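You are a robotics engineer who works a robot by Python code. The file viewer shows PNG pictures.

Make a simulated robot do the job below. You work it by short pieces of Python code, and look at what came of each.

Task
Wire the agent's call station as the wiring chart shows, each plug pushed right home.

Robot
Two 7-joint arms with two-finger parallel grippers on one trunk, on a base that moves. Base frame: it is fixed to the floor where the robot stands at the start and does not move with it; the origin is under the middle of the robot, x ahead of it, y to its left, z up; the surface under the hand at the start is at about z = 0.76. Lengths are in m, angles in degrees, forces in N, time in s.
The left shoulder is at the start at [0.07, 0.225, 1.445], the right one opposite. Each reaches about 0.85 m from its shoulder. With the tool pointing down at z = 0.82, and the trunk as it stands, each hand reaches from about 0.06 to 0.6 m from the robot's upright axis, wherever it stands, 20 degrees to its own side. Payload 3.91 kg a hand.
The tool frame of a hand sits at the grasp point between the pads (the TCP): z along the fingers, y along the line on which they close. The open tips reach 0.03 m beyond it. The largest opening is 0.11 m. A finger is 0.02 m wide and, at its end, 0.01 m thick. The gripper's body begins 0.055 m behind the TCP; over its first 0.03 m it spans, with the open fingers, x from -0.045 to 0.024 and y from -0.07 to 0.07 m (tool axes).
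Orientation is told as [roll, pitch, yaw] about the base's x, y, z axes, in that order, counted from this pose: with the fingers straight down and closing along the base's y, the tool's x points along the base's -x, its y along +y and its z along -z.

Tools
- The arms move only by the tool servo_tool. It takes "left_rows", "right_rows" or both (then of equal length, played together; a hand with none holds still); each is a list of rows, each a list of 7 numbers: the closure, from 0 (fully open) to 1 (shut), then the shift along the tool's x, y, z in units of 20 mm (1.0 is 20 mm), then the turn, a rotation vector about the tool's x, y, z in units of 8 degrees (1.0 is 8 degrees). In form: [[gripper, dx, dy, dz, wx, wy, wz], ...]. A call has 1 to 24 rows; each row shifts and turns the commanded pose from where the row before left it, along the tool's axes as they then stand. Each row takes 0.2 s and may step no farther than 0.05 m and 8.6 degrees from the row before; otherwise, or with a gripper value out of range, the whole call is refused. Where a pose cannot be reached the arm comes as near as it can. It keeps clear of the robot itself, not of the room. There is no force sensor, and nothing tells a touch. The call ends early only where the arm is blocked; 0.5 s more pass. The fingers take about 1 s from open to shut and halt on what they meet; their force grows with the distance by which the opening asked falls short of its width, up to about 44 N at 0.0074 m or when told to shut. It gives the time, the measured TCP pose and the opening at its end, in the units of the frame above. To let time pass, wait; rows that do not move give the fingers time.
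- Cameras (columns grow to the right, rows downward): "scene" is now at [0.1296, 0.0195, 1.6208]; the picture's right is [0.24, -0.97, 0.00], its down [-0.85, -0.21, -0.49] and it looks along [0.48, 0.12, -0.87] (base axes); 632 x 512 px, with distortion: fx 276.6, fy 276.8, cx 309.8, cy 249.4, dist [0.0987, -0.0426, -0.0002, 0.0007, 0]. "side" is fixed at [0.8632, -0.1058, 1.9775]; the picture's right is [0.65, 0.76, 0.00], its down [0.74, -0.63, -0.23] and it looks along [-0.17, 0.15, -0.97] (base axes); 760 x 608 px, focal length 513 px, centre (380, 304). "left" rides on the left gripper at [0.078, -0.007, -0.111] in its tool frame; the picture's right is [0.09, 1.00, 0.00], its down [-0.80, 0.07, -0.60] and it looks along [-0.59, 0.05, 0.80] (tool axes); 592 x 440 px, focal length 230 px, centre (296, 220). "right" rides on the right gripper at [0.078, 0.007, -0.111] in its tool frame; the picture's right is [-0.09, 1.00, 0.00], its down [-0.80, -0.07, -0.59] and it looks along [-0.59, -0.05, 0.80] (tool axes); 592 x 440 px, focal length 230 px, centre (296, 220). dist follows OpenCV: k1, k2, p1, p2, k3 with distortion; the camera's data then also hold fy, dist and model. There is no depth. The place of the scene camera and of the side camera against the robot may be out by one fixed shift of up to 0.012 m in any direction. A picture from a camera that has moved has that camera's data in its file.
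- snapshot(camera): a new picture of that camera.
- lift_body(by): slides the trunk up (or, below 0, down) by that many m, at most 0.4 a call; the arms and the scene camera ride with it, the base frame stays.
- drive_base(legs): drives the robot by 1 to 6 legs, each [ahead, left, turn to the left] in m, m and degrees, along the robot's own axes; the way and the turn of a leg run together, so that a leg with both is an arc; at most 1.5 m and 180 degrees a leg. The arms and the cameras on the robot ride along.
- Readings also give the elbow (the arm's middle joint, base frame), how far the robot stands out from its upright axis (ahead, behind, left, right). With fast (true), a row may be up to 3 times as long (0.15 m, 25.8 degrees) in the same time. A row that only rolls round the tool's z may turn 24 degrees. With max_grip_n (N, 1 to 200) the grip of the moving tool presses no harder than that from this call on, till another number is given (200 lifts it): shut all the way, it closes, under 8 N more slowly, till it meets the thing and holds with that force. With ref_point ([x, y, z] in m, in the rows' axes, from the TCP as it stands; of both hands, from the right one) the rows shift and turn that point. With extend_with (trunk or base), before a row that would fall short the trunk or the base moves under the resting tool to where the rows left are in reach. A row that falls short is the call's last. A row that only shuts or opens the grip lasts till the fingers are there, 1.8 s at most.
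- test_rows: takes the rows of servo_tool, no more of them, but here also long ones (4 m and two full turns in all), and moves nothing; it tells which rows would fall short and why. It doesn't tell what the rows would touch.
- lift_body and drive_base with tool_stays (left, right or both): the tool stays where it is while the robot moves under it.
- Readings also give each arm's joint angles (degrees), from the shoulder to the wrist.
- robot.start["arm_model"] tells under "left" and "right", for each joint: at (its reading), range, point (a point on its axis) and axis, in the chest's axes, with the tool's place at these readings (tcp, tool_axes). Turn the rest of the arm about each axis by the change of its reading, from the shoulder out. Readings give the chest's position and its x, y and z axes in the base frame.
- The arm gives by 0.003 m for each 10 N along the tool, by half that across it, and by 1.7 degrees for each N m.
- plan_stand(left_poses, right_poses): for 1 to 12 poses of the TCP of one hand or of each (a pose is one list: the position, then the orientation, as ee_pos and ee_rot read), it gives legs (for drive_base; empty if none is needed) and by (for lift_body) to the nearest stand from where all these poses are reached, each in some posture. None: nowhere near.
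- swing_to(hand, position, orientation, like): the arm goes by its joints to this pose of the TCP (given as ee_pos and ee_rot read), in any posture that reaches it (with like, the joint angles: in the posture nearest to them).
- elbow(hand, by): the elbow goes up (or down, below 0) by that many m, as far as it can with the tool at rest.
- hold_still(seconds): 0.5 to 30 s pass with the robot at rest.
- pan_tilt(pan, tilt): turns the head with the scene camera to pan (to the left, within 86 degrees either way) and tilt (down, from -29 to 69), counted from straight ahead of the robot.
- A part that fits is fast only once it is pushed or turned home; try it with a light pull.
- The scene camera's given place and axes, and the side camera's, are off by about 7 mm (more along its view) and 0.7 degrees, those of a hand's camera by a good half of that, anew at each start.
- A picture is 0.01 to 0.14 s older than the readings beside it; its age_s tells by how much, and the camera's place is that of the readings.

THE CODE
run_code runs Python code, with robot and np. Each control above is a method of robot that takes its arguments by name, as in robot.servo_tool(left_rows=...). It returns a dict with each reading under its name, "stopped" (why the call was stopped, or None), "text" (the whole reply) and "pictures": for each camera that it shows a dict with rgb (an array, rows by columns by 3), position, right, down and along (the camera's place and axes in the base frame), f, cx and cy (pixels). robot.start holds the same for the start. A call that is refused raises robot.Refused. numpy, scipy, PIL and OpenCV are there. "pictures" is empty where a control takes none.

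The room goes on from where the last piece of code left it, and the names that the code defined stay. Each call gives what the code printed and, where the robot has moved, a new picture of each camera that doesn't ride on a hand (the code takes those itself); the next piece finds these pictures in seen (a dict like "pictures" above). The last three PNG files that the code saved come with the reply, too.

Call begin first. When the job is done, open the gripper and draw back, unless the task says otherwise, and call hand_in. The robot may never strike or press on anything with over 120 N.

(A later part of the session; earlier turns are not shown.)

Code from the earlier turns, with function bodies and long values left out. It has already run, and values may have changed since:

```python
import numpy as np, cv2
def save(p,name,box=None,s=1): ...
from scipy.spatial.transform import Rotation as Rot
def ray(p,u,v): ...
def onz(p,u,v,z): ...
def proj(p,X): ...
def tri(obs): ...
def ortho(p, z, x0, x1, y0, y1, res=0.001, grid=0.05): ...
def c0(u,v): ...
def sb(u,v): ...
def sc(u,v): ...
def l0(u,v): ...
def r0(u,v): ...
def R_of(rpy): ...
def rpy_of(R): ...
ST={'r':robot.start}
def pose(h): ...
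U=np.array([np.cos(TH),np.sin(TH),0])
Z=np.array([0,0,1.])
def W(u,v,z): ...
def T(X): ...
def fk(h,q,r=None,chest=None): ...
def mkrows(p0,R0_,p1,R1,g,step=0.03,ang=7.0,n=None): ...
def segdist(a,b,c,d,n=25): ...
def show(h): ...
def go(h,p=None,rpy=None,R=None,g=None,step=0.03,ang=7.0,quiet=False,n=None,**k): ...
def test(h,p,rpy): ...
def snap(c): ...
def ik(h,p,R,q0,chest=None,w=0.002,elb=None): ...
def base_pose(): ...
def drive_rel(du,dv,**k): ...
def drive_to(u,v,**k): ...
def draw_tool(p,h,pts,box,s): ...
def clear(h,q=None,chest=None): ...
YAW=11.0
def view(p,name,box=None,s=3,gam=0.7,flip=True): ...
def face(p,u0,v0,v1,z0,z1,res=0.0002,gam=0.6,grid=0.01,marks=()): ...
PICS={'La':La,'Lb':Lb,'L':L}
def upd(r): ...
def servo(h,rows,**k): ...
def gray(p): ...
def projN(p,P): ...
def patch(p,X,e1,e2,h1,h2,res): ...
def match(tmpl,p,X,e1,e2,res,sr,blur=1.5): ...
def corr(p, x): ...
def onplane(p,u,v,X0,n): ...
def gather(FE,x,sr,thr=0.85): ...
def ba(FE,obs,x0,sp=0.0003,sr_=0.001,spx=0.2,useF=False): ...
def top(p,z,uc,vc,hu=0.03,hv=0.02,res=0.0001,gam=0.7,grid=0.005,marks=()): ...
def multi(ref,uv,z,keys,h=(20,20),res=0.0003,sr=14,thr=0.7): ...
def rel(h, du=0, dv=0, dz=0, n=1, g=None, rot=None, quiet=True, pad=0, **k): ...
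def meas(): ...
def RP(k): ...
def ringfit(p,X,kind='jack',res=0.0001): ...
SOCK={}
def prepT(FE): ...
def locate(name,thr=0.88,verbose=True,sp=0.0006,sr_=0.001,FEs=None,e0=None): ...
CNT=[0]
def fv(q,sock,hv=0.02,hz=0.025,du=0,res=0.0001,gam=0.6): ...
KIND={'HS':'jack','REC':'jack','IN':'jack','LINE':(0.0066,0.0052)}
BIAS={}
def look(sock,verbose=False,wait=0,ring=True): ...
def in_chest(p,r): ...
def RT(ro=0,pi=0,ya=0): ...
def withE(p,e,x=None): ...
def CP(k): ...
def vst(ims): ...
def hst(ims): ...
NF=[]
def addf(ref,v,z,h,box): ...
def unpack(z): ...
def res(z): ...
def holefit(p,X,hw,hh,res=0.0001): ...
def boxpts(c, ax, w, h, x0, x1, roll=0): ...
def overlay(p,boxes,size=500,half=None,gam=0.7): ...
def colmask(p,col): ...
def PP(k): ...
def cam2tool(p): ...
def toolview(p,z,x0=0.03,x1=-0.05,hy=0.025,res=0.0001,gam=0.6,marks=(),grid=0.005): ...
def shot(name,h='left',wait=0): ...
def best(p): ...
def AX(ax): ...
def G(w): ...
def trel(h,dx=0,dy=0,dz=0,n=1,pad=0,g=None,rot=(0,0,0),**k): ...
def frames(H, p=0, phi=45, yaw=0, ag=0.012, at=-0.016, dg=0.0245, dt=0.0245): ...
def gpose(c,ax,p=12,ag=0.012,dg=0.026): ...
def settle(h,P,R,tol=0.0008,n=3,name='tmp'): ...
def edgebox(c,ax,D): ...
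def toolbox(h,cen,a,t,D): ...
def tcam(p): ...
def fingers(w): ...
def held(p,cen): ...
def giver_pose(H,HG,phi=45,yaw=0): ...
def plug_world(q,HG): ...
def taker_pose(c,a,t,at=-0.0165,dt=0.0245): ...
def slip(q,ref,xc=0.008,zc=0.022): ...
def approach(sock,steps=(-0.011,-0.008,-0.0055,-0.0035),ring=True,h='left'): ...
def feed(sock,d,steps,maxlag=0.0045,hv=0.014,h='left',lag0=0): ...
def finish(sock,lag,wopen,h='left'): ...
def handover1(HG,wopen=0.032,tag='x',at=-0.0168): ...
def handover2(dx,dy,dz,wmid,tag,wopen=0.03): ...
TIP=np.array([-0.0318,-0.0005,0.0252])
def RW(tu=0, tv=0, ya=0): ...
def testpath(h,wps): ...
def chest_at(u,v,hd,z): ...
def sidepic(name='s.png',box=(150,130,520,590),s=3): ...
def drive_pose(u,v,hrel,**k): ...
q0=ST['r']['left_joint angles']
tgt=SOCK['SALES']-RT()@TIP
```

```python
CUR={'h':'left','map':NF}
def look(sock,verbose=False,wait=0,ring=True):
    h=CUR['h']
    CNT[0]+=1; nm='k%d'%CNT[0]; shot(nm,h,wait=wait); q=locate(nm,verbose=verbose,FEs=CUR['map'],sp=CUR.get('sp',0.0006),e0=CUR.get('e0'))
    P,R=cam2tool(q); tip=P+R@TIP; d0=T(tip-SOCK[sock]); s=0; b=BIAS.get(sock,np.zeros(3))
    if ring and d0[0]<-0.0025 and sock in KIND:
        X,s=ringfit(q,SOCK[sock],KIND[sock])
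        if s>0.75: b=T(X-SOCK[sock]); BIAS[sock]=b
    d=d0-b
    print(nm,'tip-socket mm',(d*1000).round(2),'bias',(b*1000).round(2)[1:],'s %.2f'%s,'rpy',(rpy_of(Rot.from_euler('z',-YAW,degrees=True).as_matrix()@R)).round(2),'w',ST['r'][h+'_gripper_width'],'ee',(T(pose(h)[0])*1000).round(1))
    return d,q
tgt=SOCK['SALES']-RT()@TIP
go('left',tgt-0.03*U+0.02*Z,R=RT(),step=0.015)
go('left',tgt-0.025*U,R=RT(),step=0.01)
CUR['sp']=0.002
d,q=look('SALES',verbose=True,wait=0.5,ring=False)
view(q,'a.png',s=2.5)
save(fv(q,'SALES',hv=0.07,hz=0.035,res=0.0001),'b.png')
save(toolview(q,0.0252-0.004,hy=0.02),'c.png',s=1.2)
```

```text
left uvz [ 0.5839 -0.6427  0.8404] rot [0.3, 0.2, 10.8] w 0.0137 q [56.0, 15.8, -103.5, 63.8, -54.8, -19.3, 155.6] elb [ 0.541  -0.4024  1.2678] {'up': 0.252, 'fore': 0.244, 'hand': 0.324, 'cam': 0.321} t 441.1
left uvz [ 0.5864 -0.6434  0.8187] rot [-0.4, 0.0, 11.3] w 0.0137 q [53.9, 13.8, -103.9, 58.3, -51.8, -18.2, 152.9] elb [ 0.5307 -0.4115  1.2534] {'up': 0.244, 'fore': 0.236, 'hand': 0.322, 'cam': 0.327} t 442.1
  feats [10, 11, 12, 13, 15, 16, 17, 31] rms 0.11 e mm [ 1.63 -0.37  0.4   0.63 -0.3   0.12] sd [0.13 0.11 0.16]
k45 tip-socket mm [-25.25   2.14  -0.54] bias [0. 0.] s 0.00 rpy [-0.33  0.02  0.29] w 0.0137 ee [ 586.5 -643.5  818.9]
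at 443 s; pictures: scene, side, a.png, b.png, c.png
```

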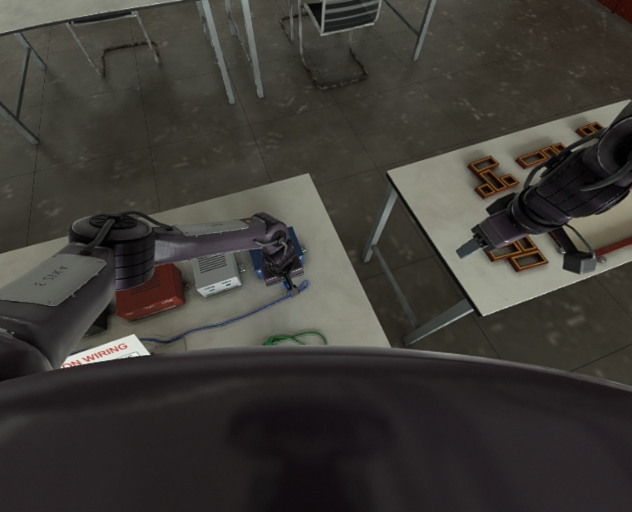

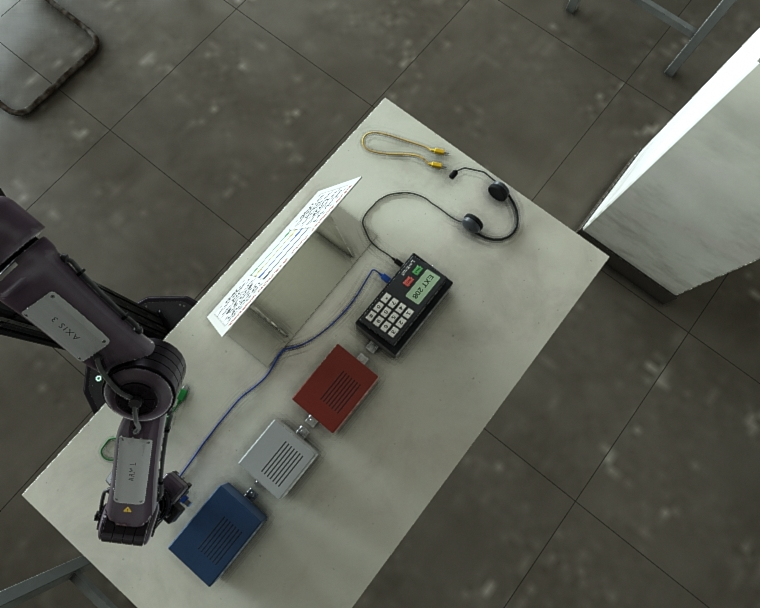

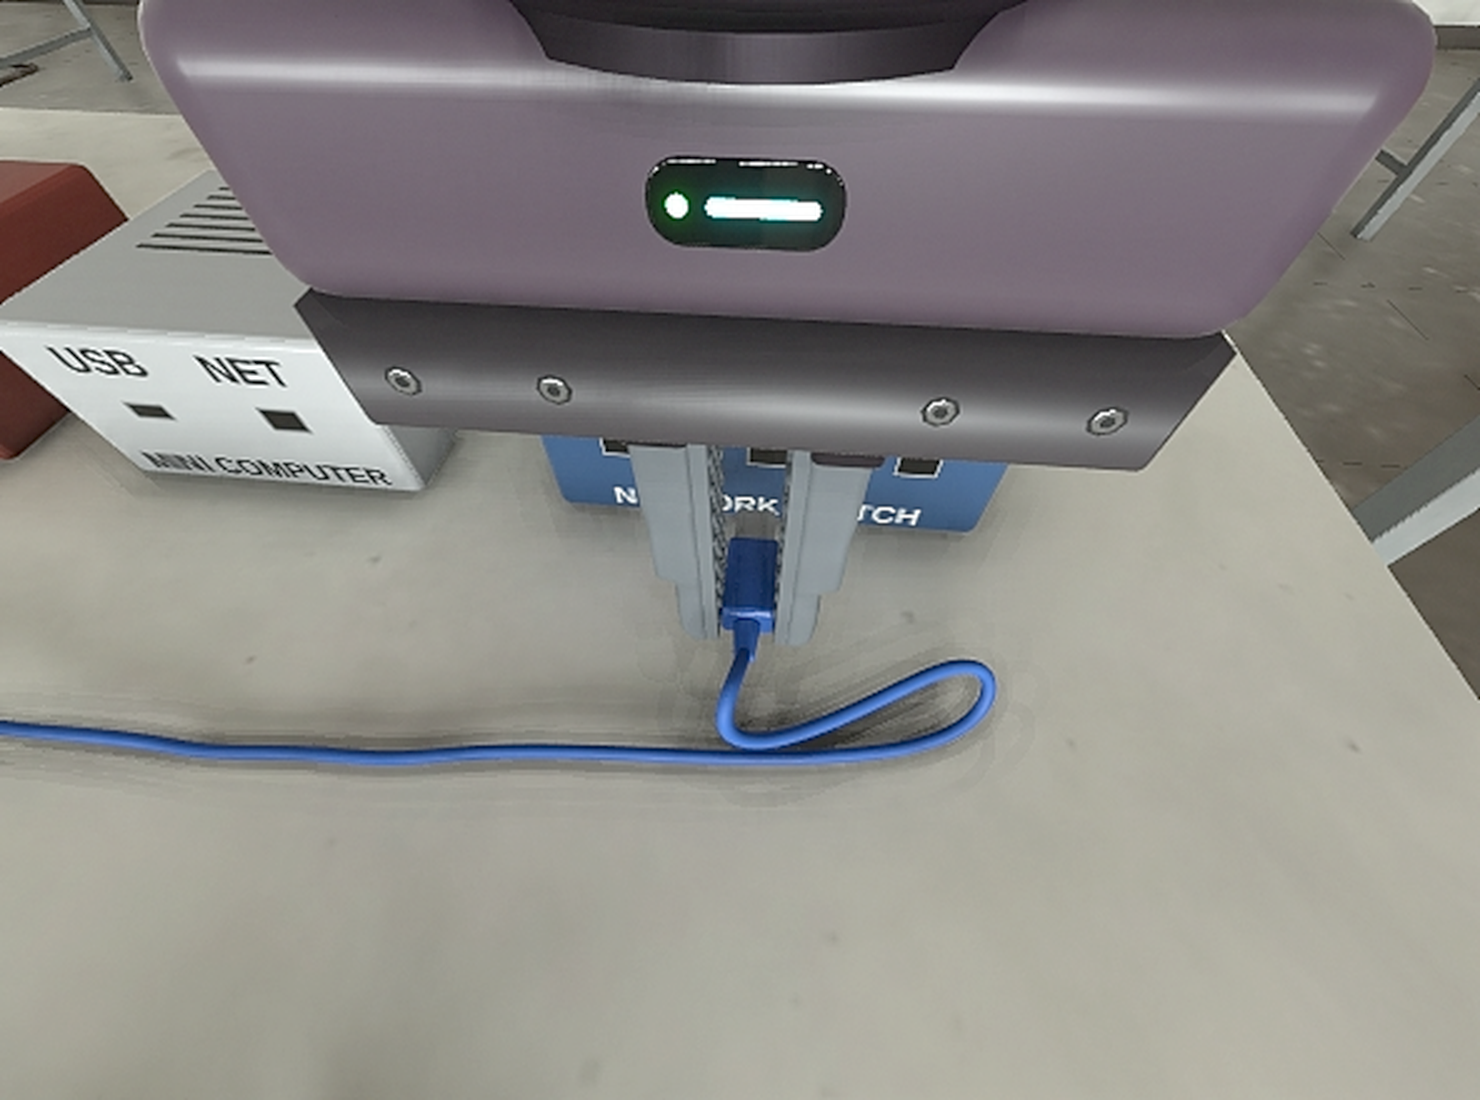

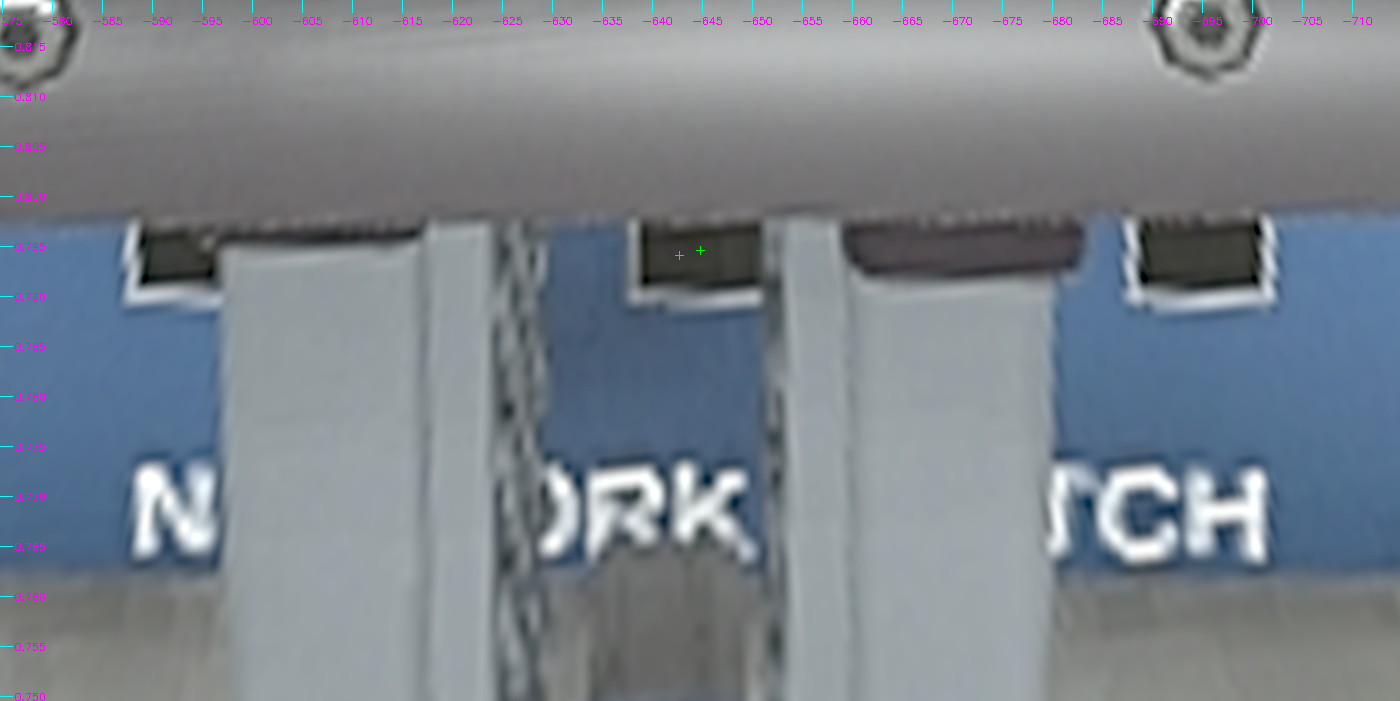

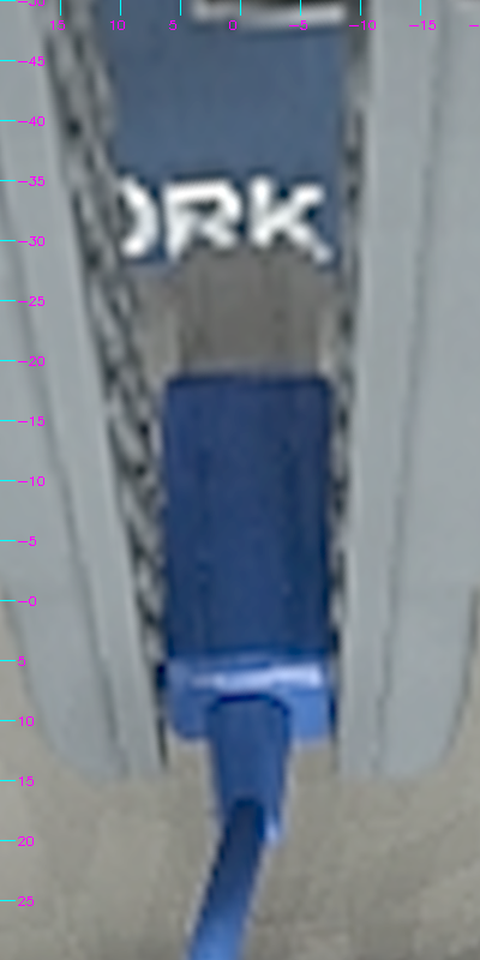

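```python
KIND['SALES']=KIND['LINE']
rel('left',0.010,-0.002,0.0005,n=3,pad=1,rot=(0.3,0,-0.3))
d,q=look('SALES',verbose=True,ring=True)
rel('left',-0.009-d[0],-d[1]*0.8,-d[2]*0.8,n=2,pad=1)
d,q=look('SALES',verbose=True,ring=True)
save(fv(q,'SALES',hv=0.07,hz=0.035,res=0.0001),'b.png')
for k in (18,19,20):
    X=NF[k]['X']; X2,s=ringfit(q,X,KIND['SALES']); X3,s3=holefit(q,X,0.006,0.0045)
    print(k,T(X2).round(4),round(s,2),T(X3).round(4),round(s3,2))
```

```text
feats [10, 11, 13, 15, 16, 17, 18, 31] rms 0.14 e mm [ 1.06  0.88 -0.16  0.41  0.34  0.83] sd [0.12 0.09 0.18]
k46 tip-socket mm [-14.58  -1.2    0.09] bias [-0.04  0.04] s 0.85 rpy [0.15 0.06 0.06] w 0.0137 ee [ 597.1 -646.3  821.2]
  feats [10, 11, 13, 15, 16, 17, 18, 31] rms 0.13 e mm [ 1.02 -0.04  1.14  0.72  0.24 -1.29] sd [0.11 0.1  0.16]
k47 tip-socket mm [-9.1   0.21 -0.68] bias [-0.04  0.04] s 0.68 rpy [0.14 0.01 0.02] w 0.0137 ee [ 602.9 -646.3  820.5]
18 [ 0.644  -0.5947  0.7946] 0.88 [ 0.644  -0.5947  0.7947] 0.76
19 [ 0.6439 -0.6448  0.7945] 0.68 [ 0.6439 -0.6451  0.7943] 0.69
20 [ 0.6437 -0.6948  0.7947] 0.87 [ 0.6437 -0.6948  0.7947] 0.74
at 445 s; pictures: scene, side, b.png
```

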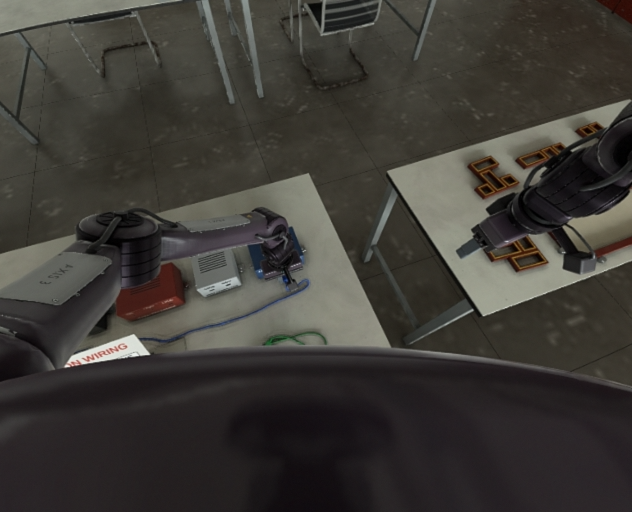

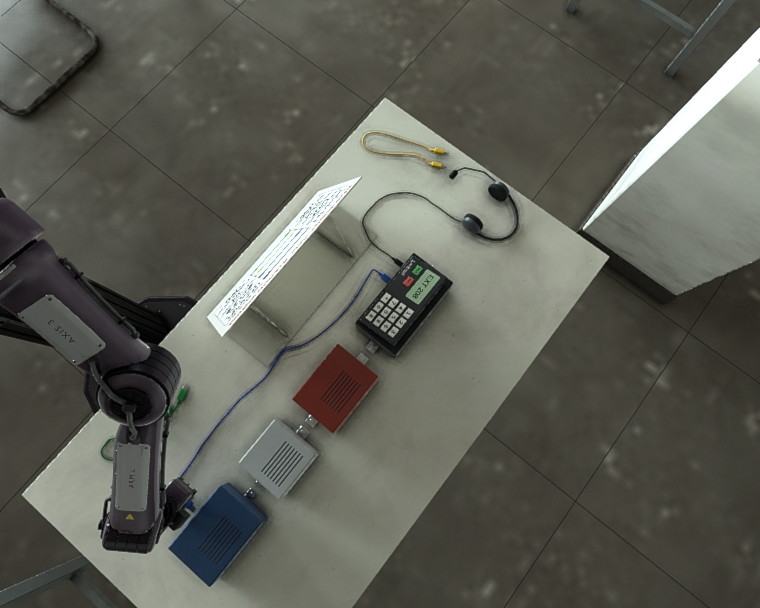

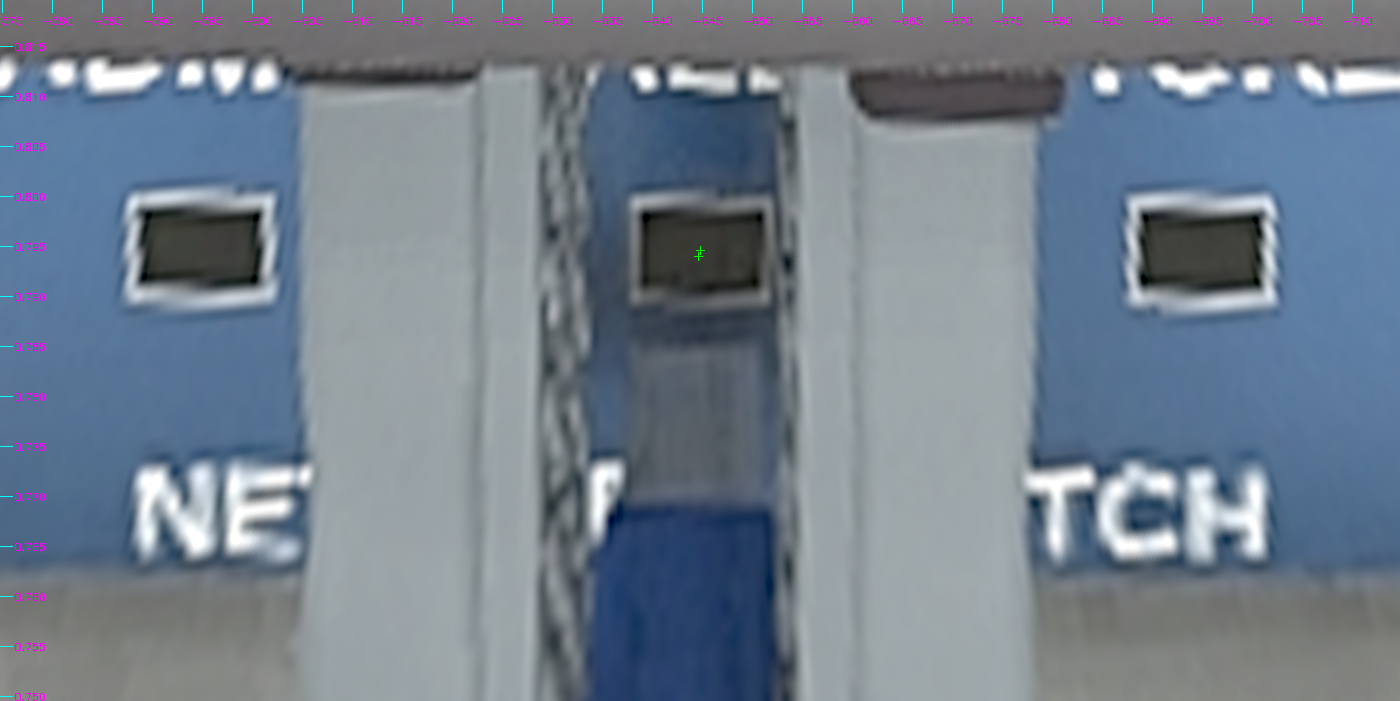

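```python
print({k:(v.shape if hasattr(v,'shape') else v) for k,v in NF[18].items()})
def addfeat(q,X,nx,ny,res=0.0003):
    t,_,_=patch(q,X,NF[18]['e1'],NF[18]['e2'],nx,ny,res); return dict(X=X,T=t,e1=NF[18]['e1'],e2=NF[18]['e2'],res=res)
SF=[addfeat(q,W(0.644,-0.5947,0.7946),28,26),addfeat(q,W(0.6437,-0.6948,0.7947),30,26),addfeat(q,W(0.644,-0.595,0.7685),27,20),addfeat(q,W(0.6437,-0.693,0.7685),32,20)]
CUR['map']=NF+SF
d,q=approach('SALES',steps=(-0.0055,-0.0035),ring=False)
print(T(locate('k%d'%CNT[0],FEs=CUR['map'],sp=0.002)['position']))
```

```text
{'ref': 't8', 'uv': (2,), 'X': (3,), 'e1': (3,), 'e2': (3,), 'h': (40, 32), 'res': 0.00025, 'box': 2, 'T': (65, 81)}
k48 tip-socket mm [-9.1   0.21 -0.68] bias [-0.04  0.04] s 0.00 rpy [0.14 0.01 0.02] w 0.0137 ee [ 602.9 -646.3  820.5]
k49 tip-socket mm [-5.66  0.17 -0.32] bias [-0.04  0.04] s 0.00 rpy [0.12 0.   0.06] w 0.0137 ee [ 605.8 -644.2  820.5]
k50 tip-socket mm [-3.24 -0.12  1.13] bias [-0.04  0.04] s 0.00 rpy [0.08 0.01 0.02] w 0.0137 ee [ 608.8 -646.4  820.9]
  feats [10, 11, 13, 16, 17, 18, 21, 26, 31, 32, 33, 34, 35] rms 0.12 e mm [ 1.3   0.66  0.29  0.92 -0.07  0.46] sd [0.06 0.07 0.1 ]
[ 0.5255 -0.6496  0.9336]
at 446 s; pictures: scene, side
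```

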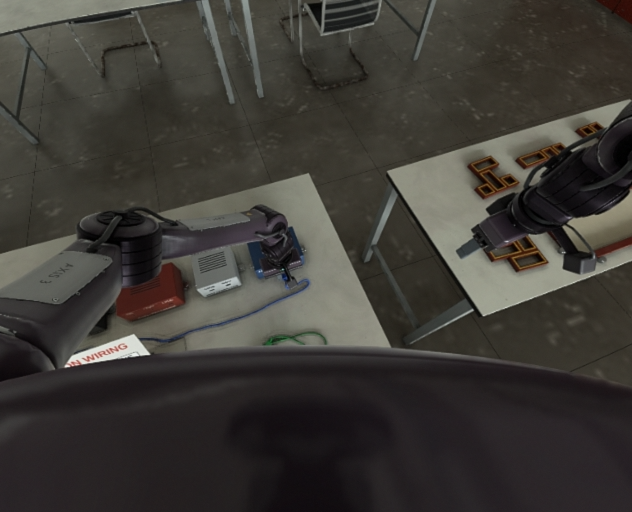

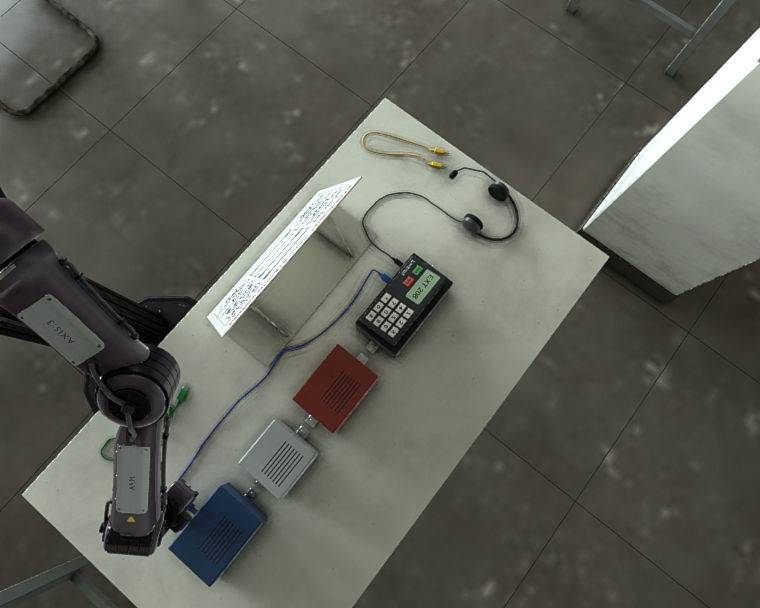

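```python
rel('left',0.0010,0.0001,-0.0007,n=2,pad=1); d,q=look('SALES',ring=False)
if abs(d[2])>0.0005:
    rel('left',0.0005,-d[1]*0.5,-d[2]*0.6,n=2,pad=1); d,q=look('SALES',ring=False)
save(fv(q,'SALES',hv=0.02,hz=0.025,res=0.0001),'b.png',s=2)
```

```text
k51 tip-socket mm [-2.69  0.74  0.41] bias [-0.04  0.04] s 0.00 rpy [ 0.07  0.   -0.02] w 0.0137 ee [ 609.6 -644.   819.7]
at 447 s; pictures: scene, side, b.png
```

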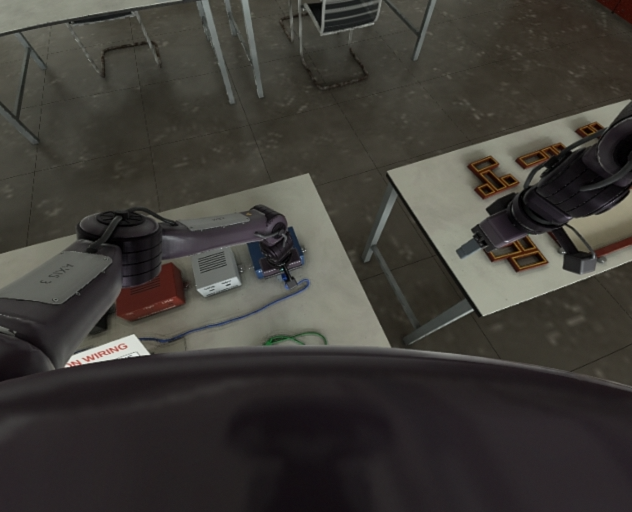

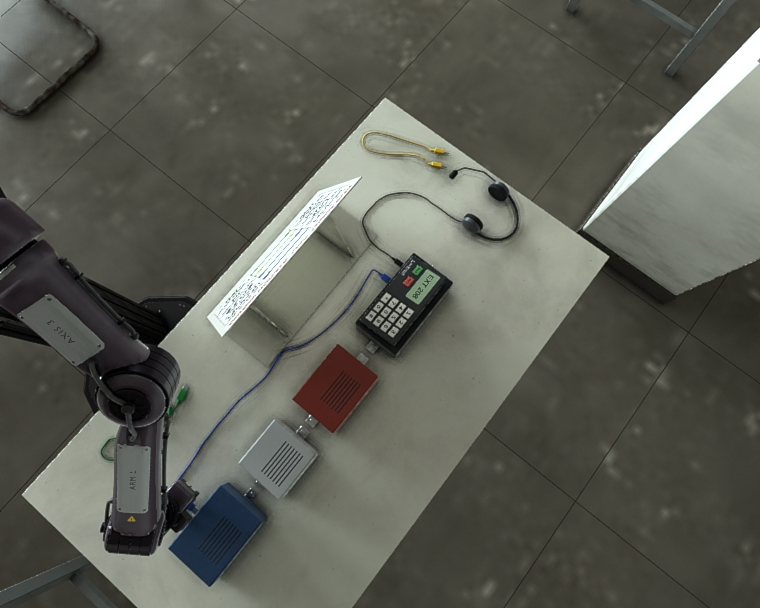

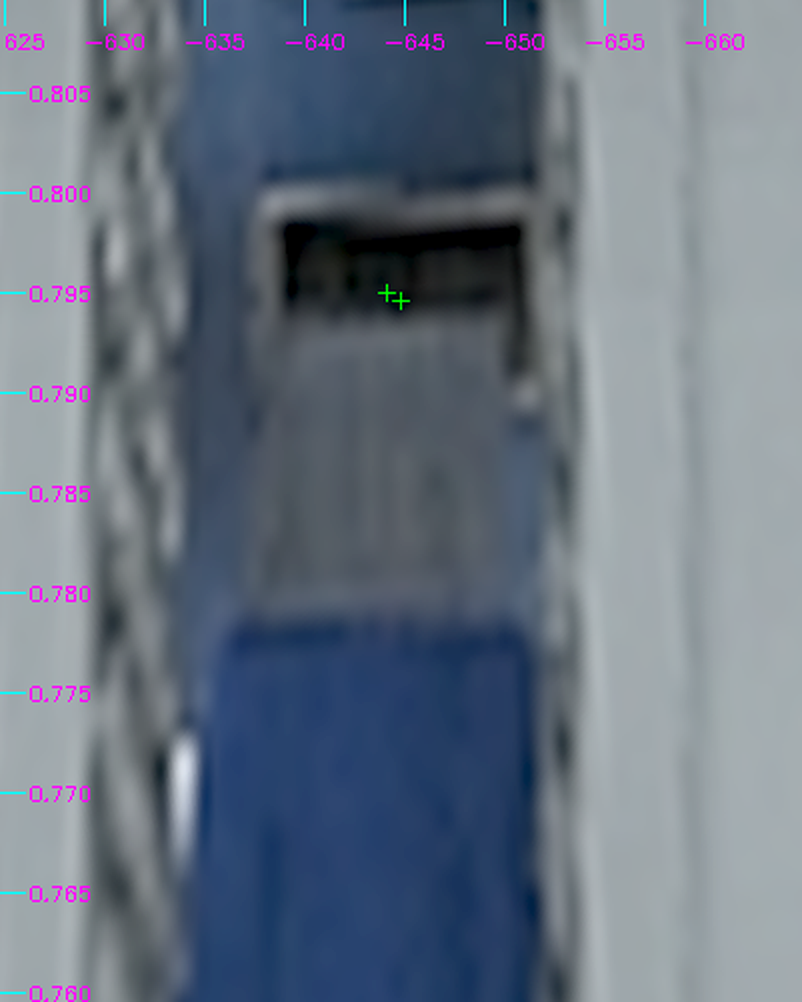

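```python
rel('left',0.0008,-0.0005,-0.0002,n=2,pad=1); d,q=look('SALES',ring=False)
GREF=PICS['k%d'%CNT[0]]
d,q,lag=feed('SALES',d,[.002,.0025,.0025,.003],maxlag=.003)
```

```text
k52 tip-socket mm [-0.63  0.32 -0.49] bias [-0.04  0.04] s 0.00 rpy [ 0.09  0.02 -0.02] w 0.0137 ee [ 612.6 -644.3  819.7]
k53 tip-socket mm [ 0.7  -0.3   0.84] bias [-0.04  0.04] s 0.00 rpy [ 0.08  0.01 -0.  ] w 0.0137 ee [ 612.3 -645.9  821.5]
      lag 0.7 slip (array([-0., -0.]), 1.0)
k54 tip-socket mm [ 2.65 -0.14 -0.04] bias [-0.04  0.04] s 0.00 rpy [0.17 0.14 0.05] w 0.0137 ee [ 614.7 -646.2  820.9]
      lag 1.2 slip (array([-0.01, -0.01]), 0.99)
k55 tip-socket mm [ 3.45  0.04 -0.01] bias [-0.04  0.04] s 0.00 rpy [ 0.12  0.23 -0.02] w 0.0137 ee [ 616.2 -645.3  820.1]
      lag 2.9 slip (array([0.01, 0.  ]), 1.0)
k56 tip-socket mm [6.49 0.04 0.01] bias [-0.04  0.04] s 0.00 rpy [ 0.17  0.3  -0.03] w 0.0137 ee [ 618.6 -646.3  820.8]
      lag 2.9 slip (array([ 0.03, -0.02]), 1.0)
at 451 s; pictures: scene, side, a.png
```

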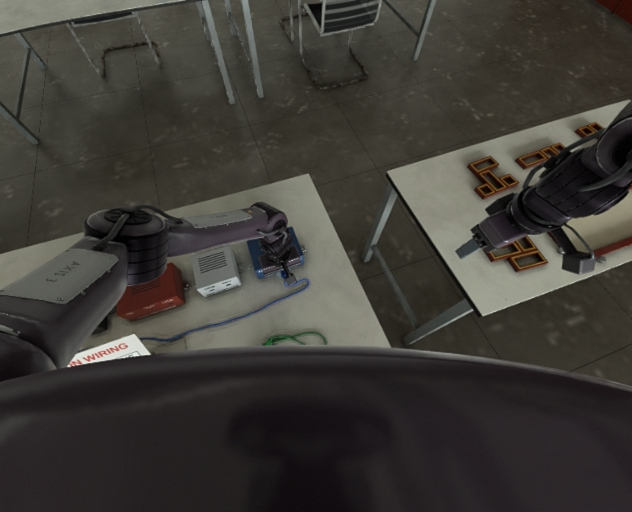

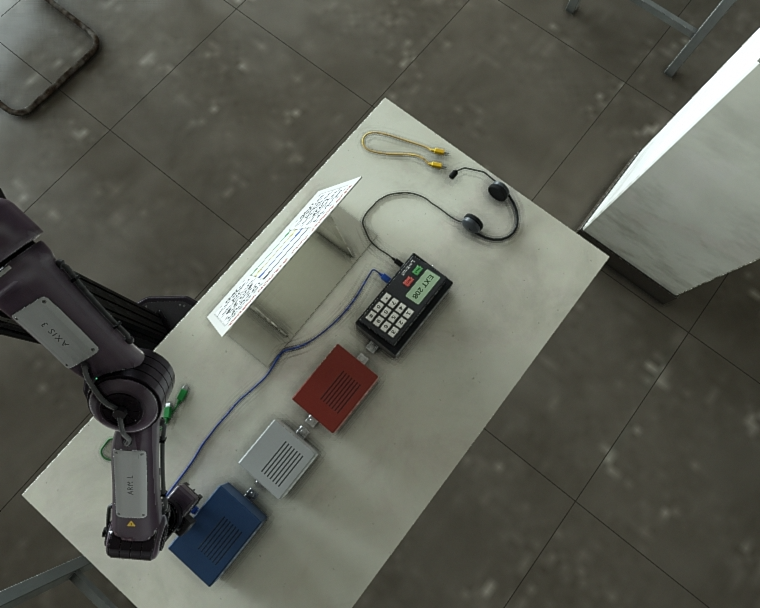

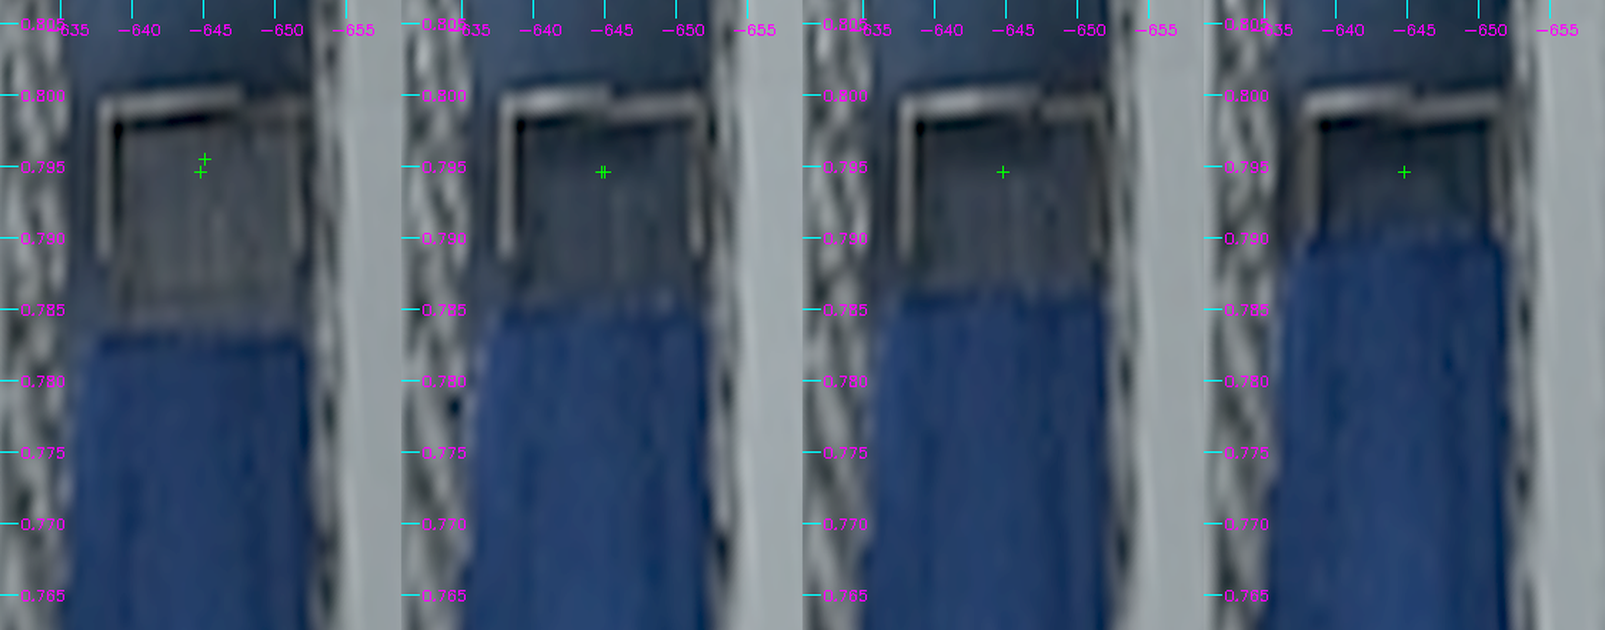

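```python
d,q,lag=feed('SALES',d,[.0025]*6,maxlag=.008,lag0=lag)
```

```text
k57 tip-socket mm [ 7.29 -0.02 -0.11] bias [-0.04  0.04] s 0.00 rpy [ 0.21  0.47 -0.05] w 0.0137 ee [ 618.4 -646.3  820. ]
      lag 4.6 slip (array([-0.03,  0.  ]), 0.99)
k58 tip-socket mm [ 8.02 -0.03 -0.03] bias [-0.04  0.04] s 0.00 rpy [ 0.21  0.5  -0.05] w 0.0137 ee [ 620.  -644.5  820.7]
      lag 6.4 slip (array([0.01, 0.02]), 1.0)
k59 tip-socket mm [ 8.77 -0.04 -0.03] bias [-0.04  0.04] s 0.00 rpy [ 0.19  0.76 -0.09] w 0.0137 ee [ 620.4 -645.3  820.7]
      lag 8.1 slip (array([-0.01, -0.01]), 1.0)
at 453 s; pictures: scene, side, a.png
```

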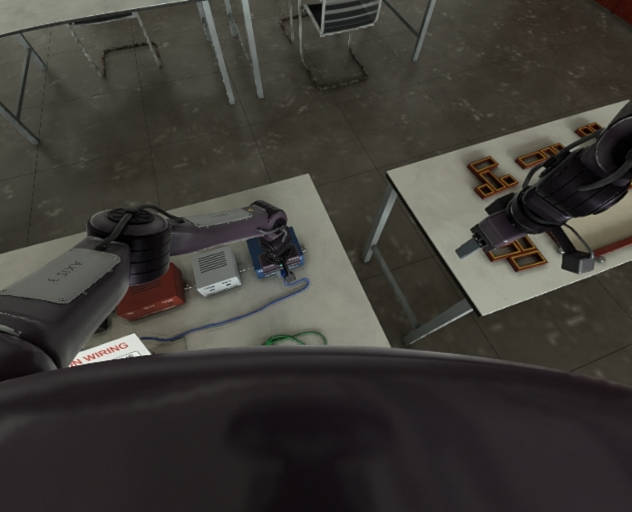

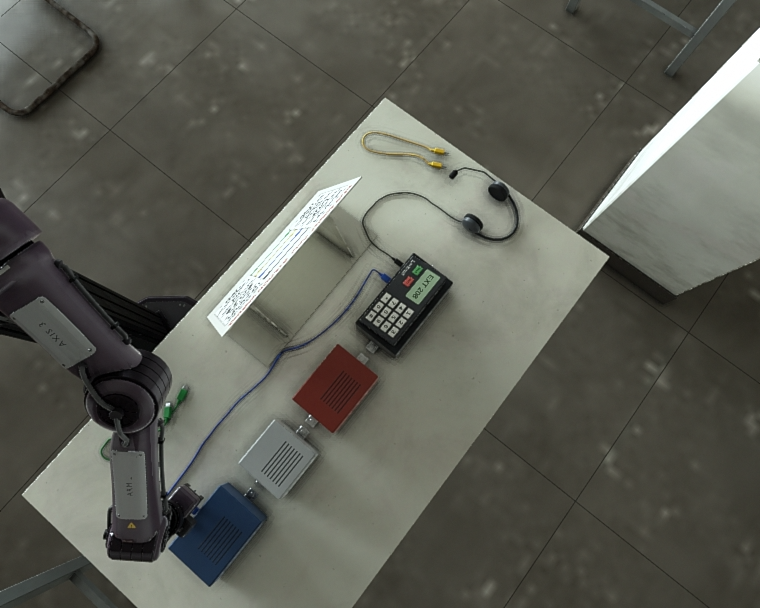

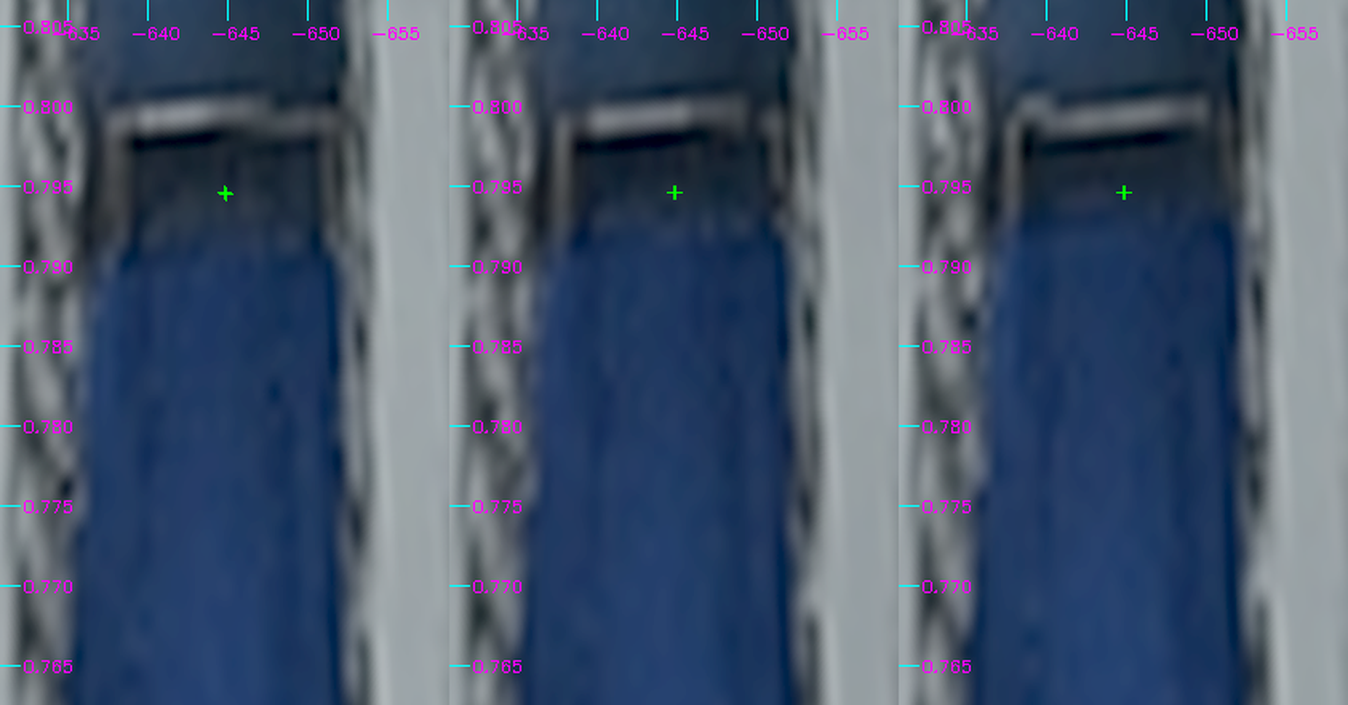

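```python
d,q,lag=feed('SALES',d,[.0015]*4,maxlag=.0098,lag0=lag)
```

```text
k60 tip-socket mm [ 9.23 -0.04 -0.03] bias [-0.04  0.04] s 0.00 rpy [ 0.21  0.91 -0.12] w 0.0137 ee [ 622.4 -644.3  820.4]
      lag 9.1 slip (array([ 0.01, -0.02]), 0.99)
k61 tip-socket mm [12.79 -0.04  0.  ] bias [-0.04  0.04] s 0.00 rpy [ 0.2   0.76 -0.11] w 0.0137 ee [ 624.6 -646.2  820.4]
      lag 7.1 slip (array([0.  , 0.01]), 0.99)
k62 tip-socket mm [13.34 -0.08 -0.14] bias [-0.04  0.04] s 0.00 rpy [ 0.31  0.77 -0.05] w 0.0137 ee [ 625.1 -646.3  820.4]
      lag 8.0 slip (array([0.  , 0.02]), 0.99)
k63 tip-socket mm [13.32 -0.09 -0.1 ] bias [-0.04  0.04] s 0.00 rpy [ 0.4   0.83 -0.09] w 0.0137 ee [ 625.5 -645.3  821.1]
      lag 9.6 slip (array([-0.  , -0.02]), 0.99)
at 456 s; pictures: scene, side, a.png
```

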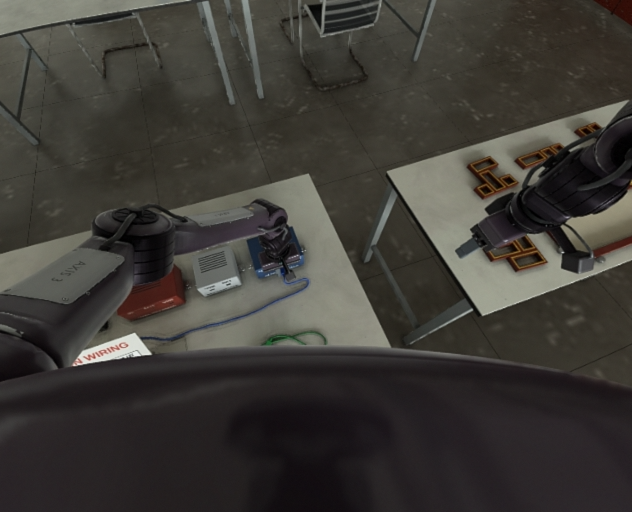

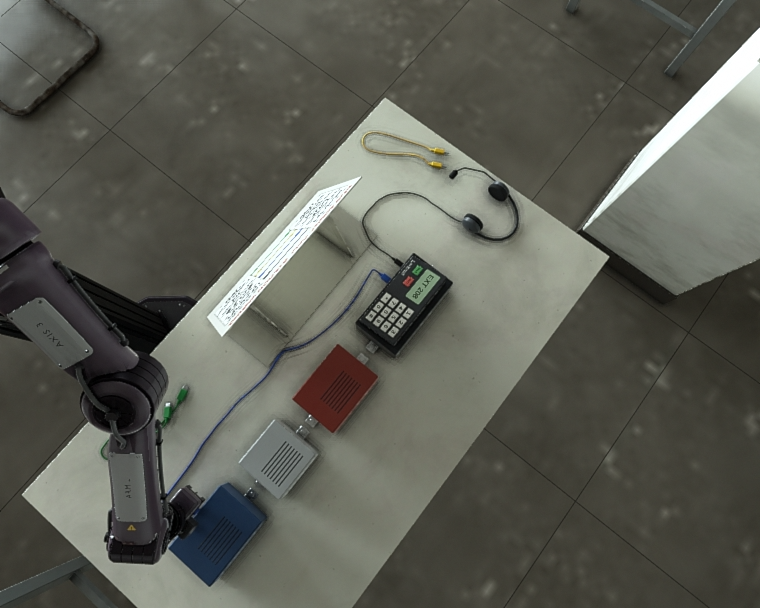

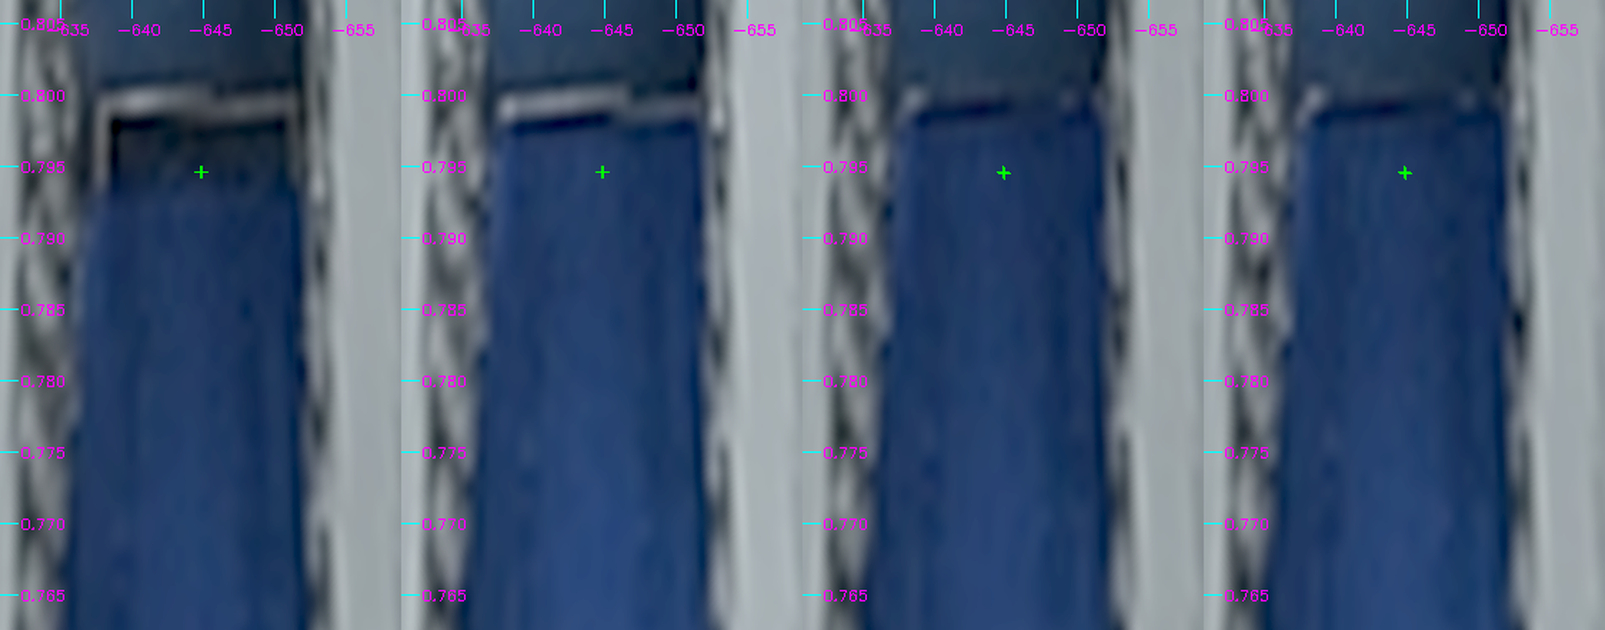

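```python
def finish(sock,lag,wopen,h=None):
    h=h or CUR['h']
    rel(h,-lag,0,0,n=4,pad=1); d,q=look(sock,ring=False)
    rel(h,-0.0025,0,0,n=2,pad=2); d1,q=look(sock,ring=False); print('   pull: moved %.2f'%((d1[0]-d[0])*1000),slip(q,GREF))
    rel(h,0.0035,0,0,n=2,pad=1); d,q=look(sock,ring=False)
    rel(h,g=G(wopen),pad=3)
    rel(h,-0.005,0,0.022,n=3); rel(h,-0.012,0,0.004,n=2,quiet=False)
    CNT[0]+=1; nm='v%d'%CNT[0]; shot(nm,h,wait=0.5); q=locate(nm,FEs=CUR['map'],sp=0.002); return q
q=finish('SALES',lag-0.001,0.034)
view(q,'a.png',s=2.5)
save(top(q,0.7946+0.005,0.632,-0.6448,hu=0.03,hv=0.025),'b.png',s=1.5)
```

```text
k64 tip-socket mm [13.31 -0.08 -0.01] bias [-0.04  0.04] s 0.00 rpy [0.17 0.18 0.03] w 0.0137 ee [ 625.1 -645.2  820.8]
k65 tip-socket mm [13.25 -0.06  0.05] bias [-0.04  0.04] s 0.00 rpy [ 0.12 -0.24  0.07] w 0.0137 ee [ 625.2 -645.8  820.3]
   pull: moved -0.06 (array([-0.01,  0.01]), 0.99)
k66 tip-socket mm [13.24 -0.06  0.03] bias [-0.04  0.04] s 0.00 rpy [0.15 0.13 0.02] w 0.0137 ee [ 625.4 -645.8  820.5]
left uvz [ 0.6072 -0.6459  0.8462] rot [0.2, 0.1, 11.0] w 0.0338 q [56.9, 14.3, -102.1, 58.6, -55.9, -17.0, 152.7] elb [ 0.5411 -0.4108  1.2698] {'up': 0.26, 'fore': 0.255, 'hand': 0.336, 'cam': 0.325} t 461.7
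  feats [11, 12, 13, 21, 23, 24, 26] rms 0.09 e mm [ 0.71  0.3   0.23 -0.2   0.31 -2.13] sd [0.07 0.07 0.14]
at 462 s; pictures: scene, side, a.png, b.png
```

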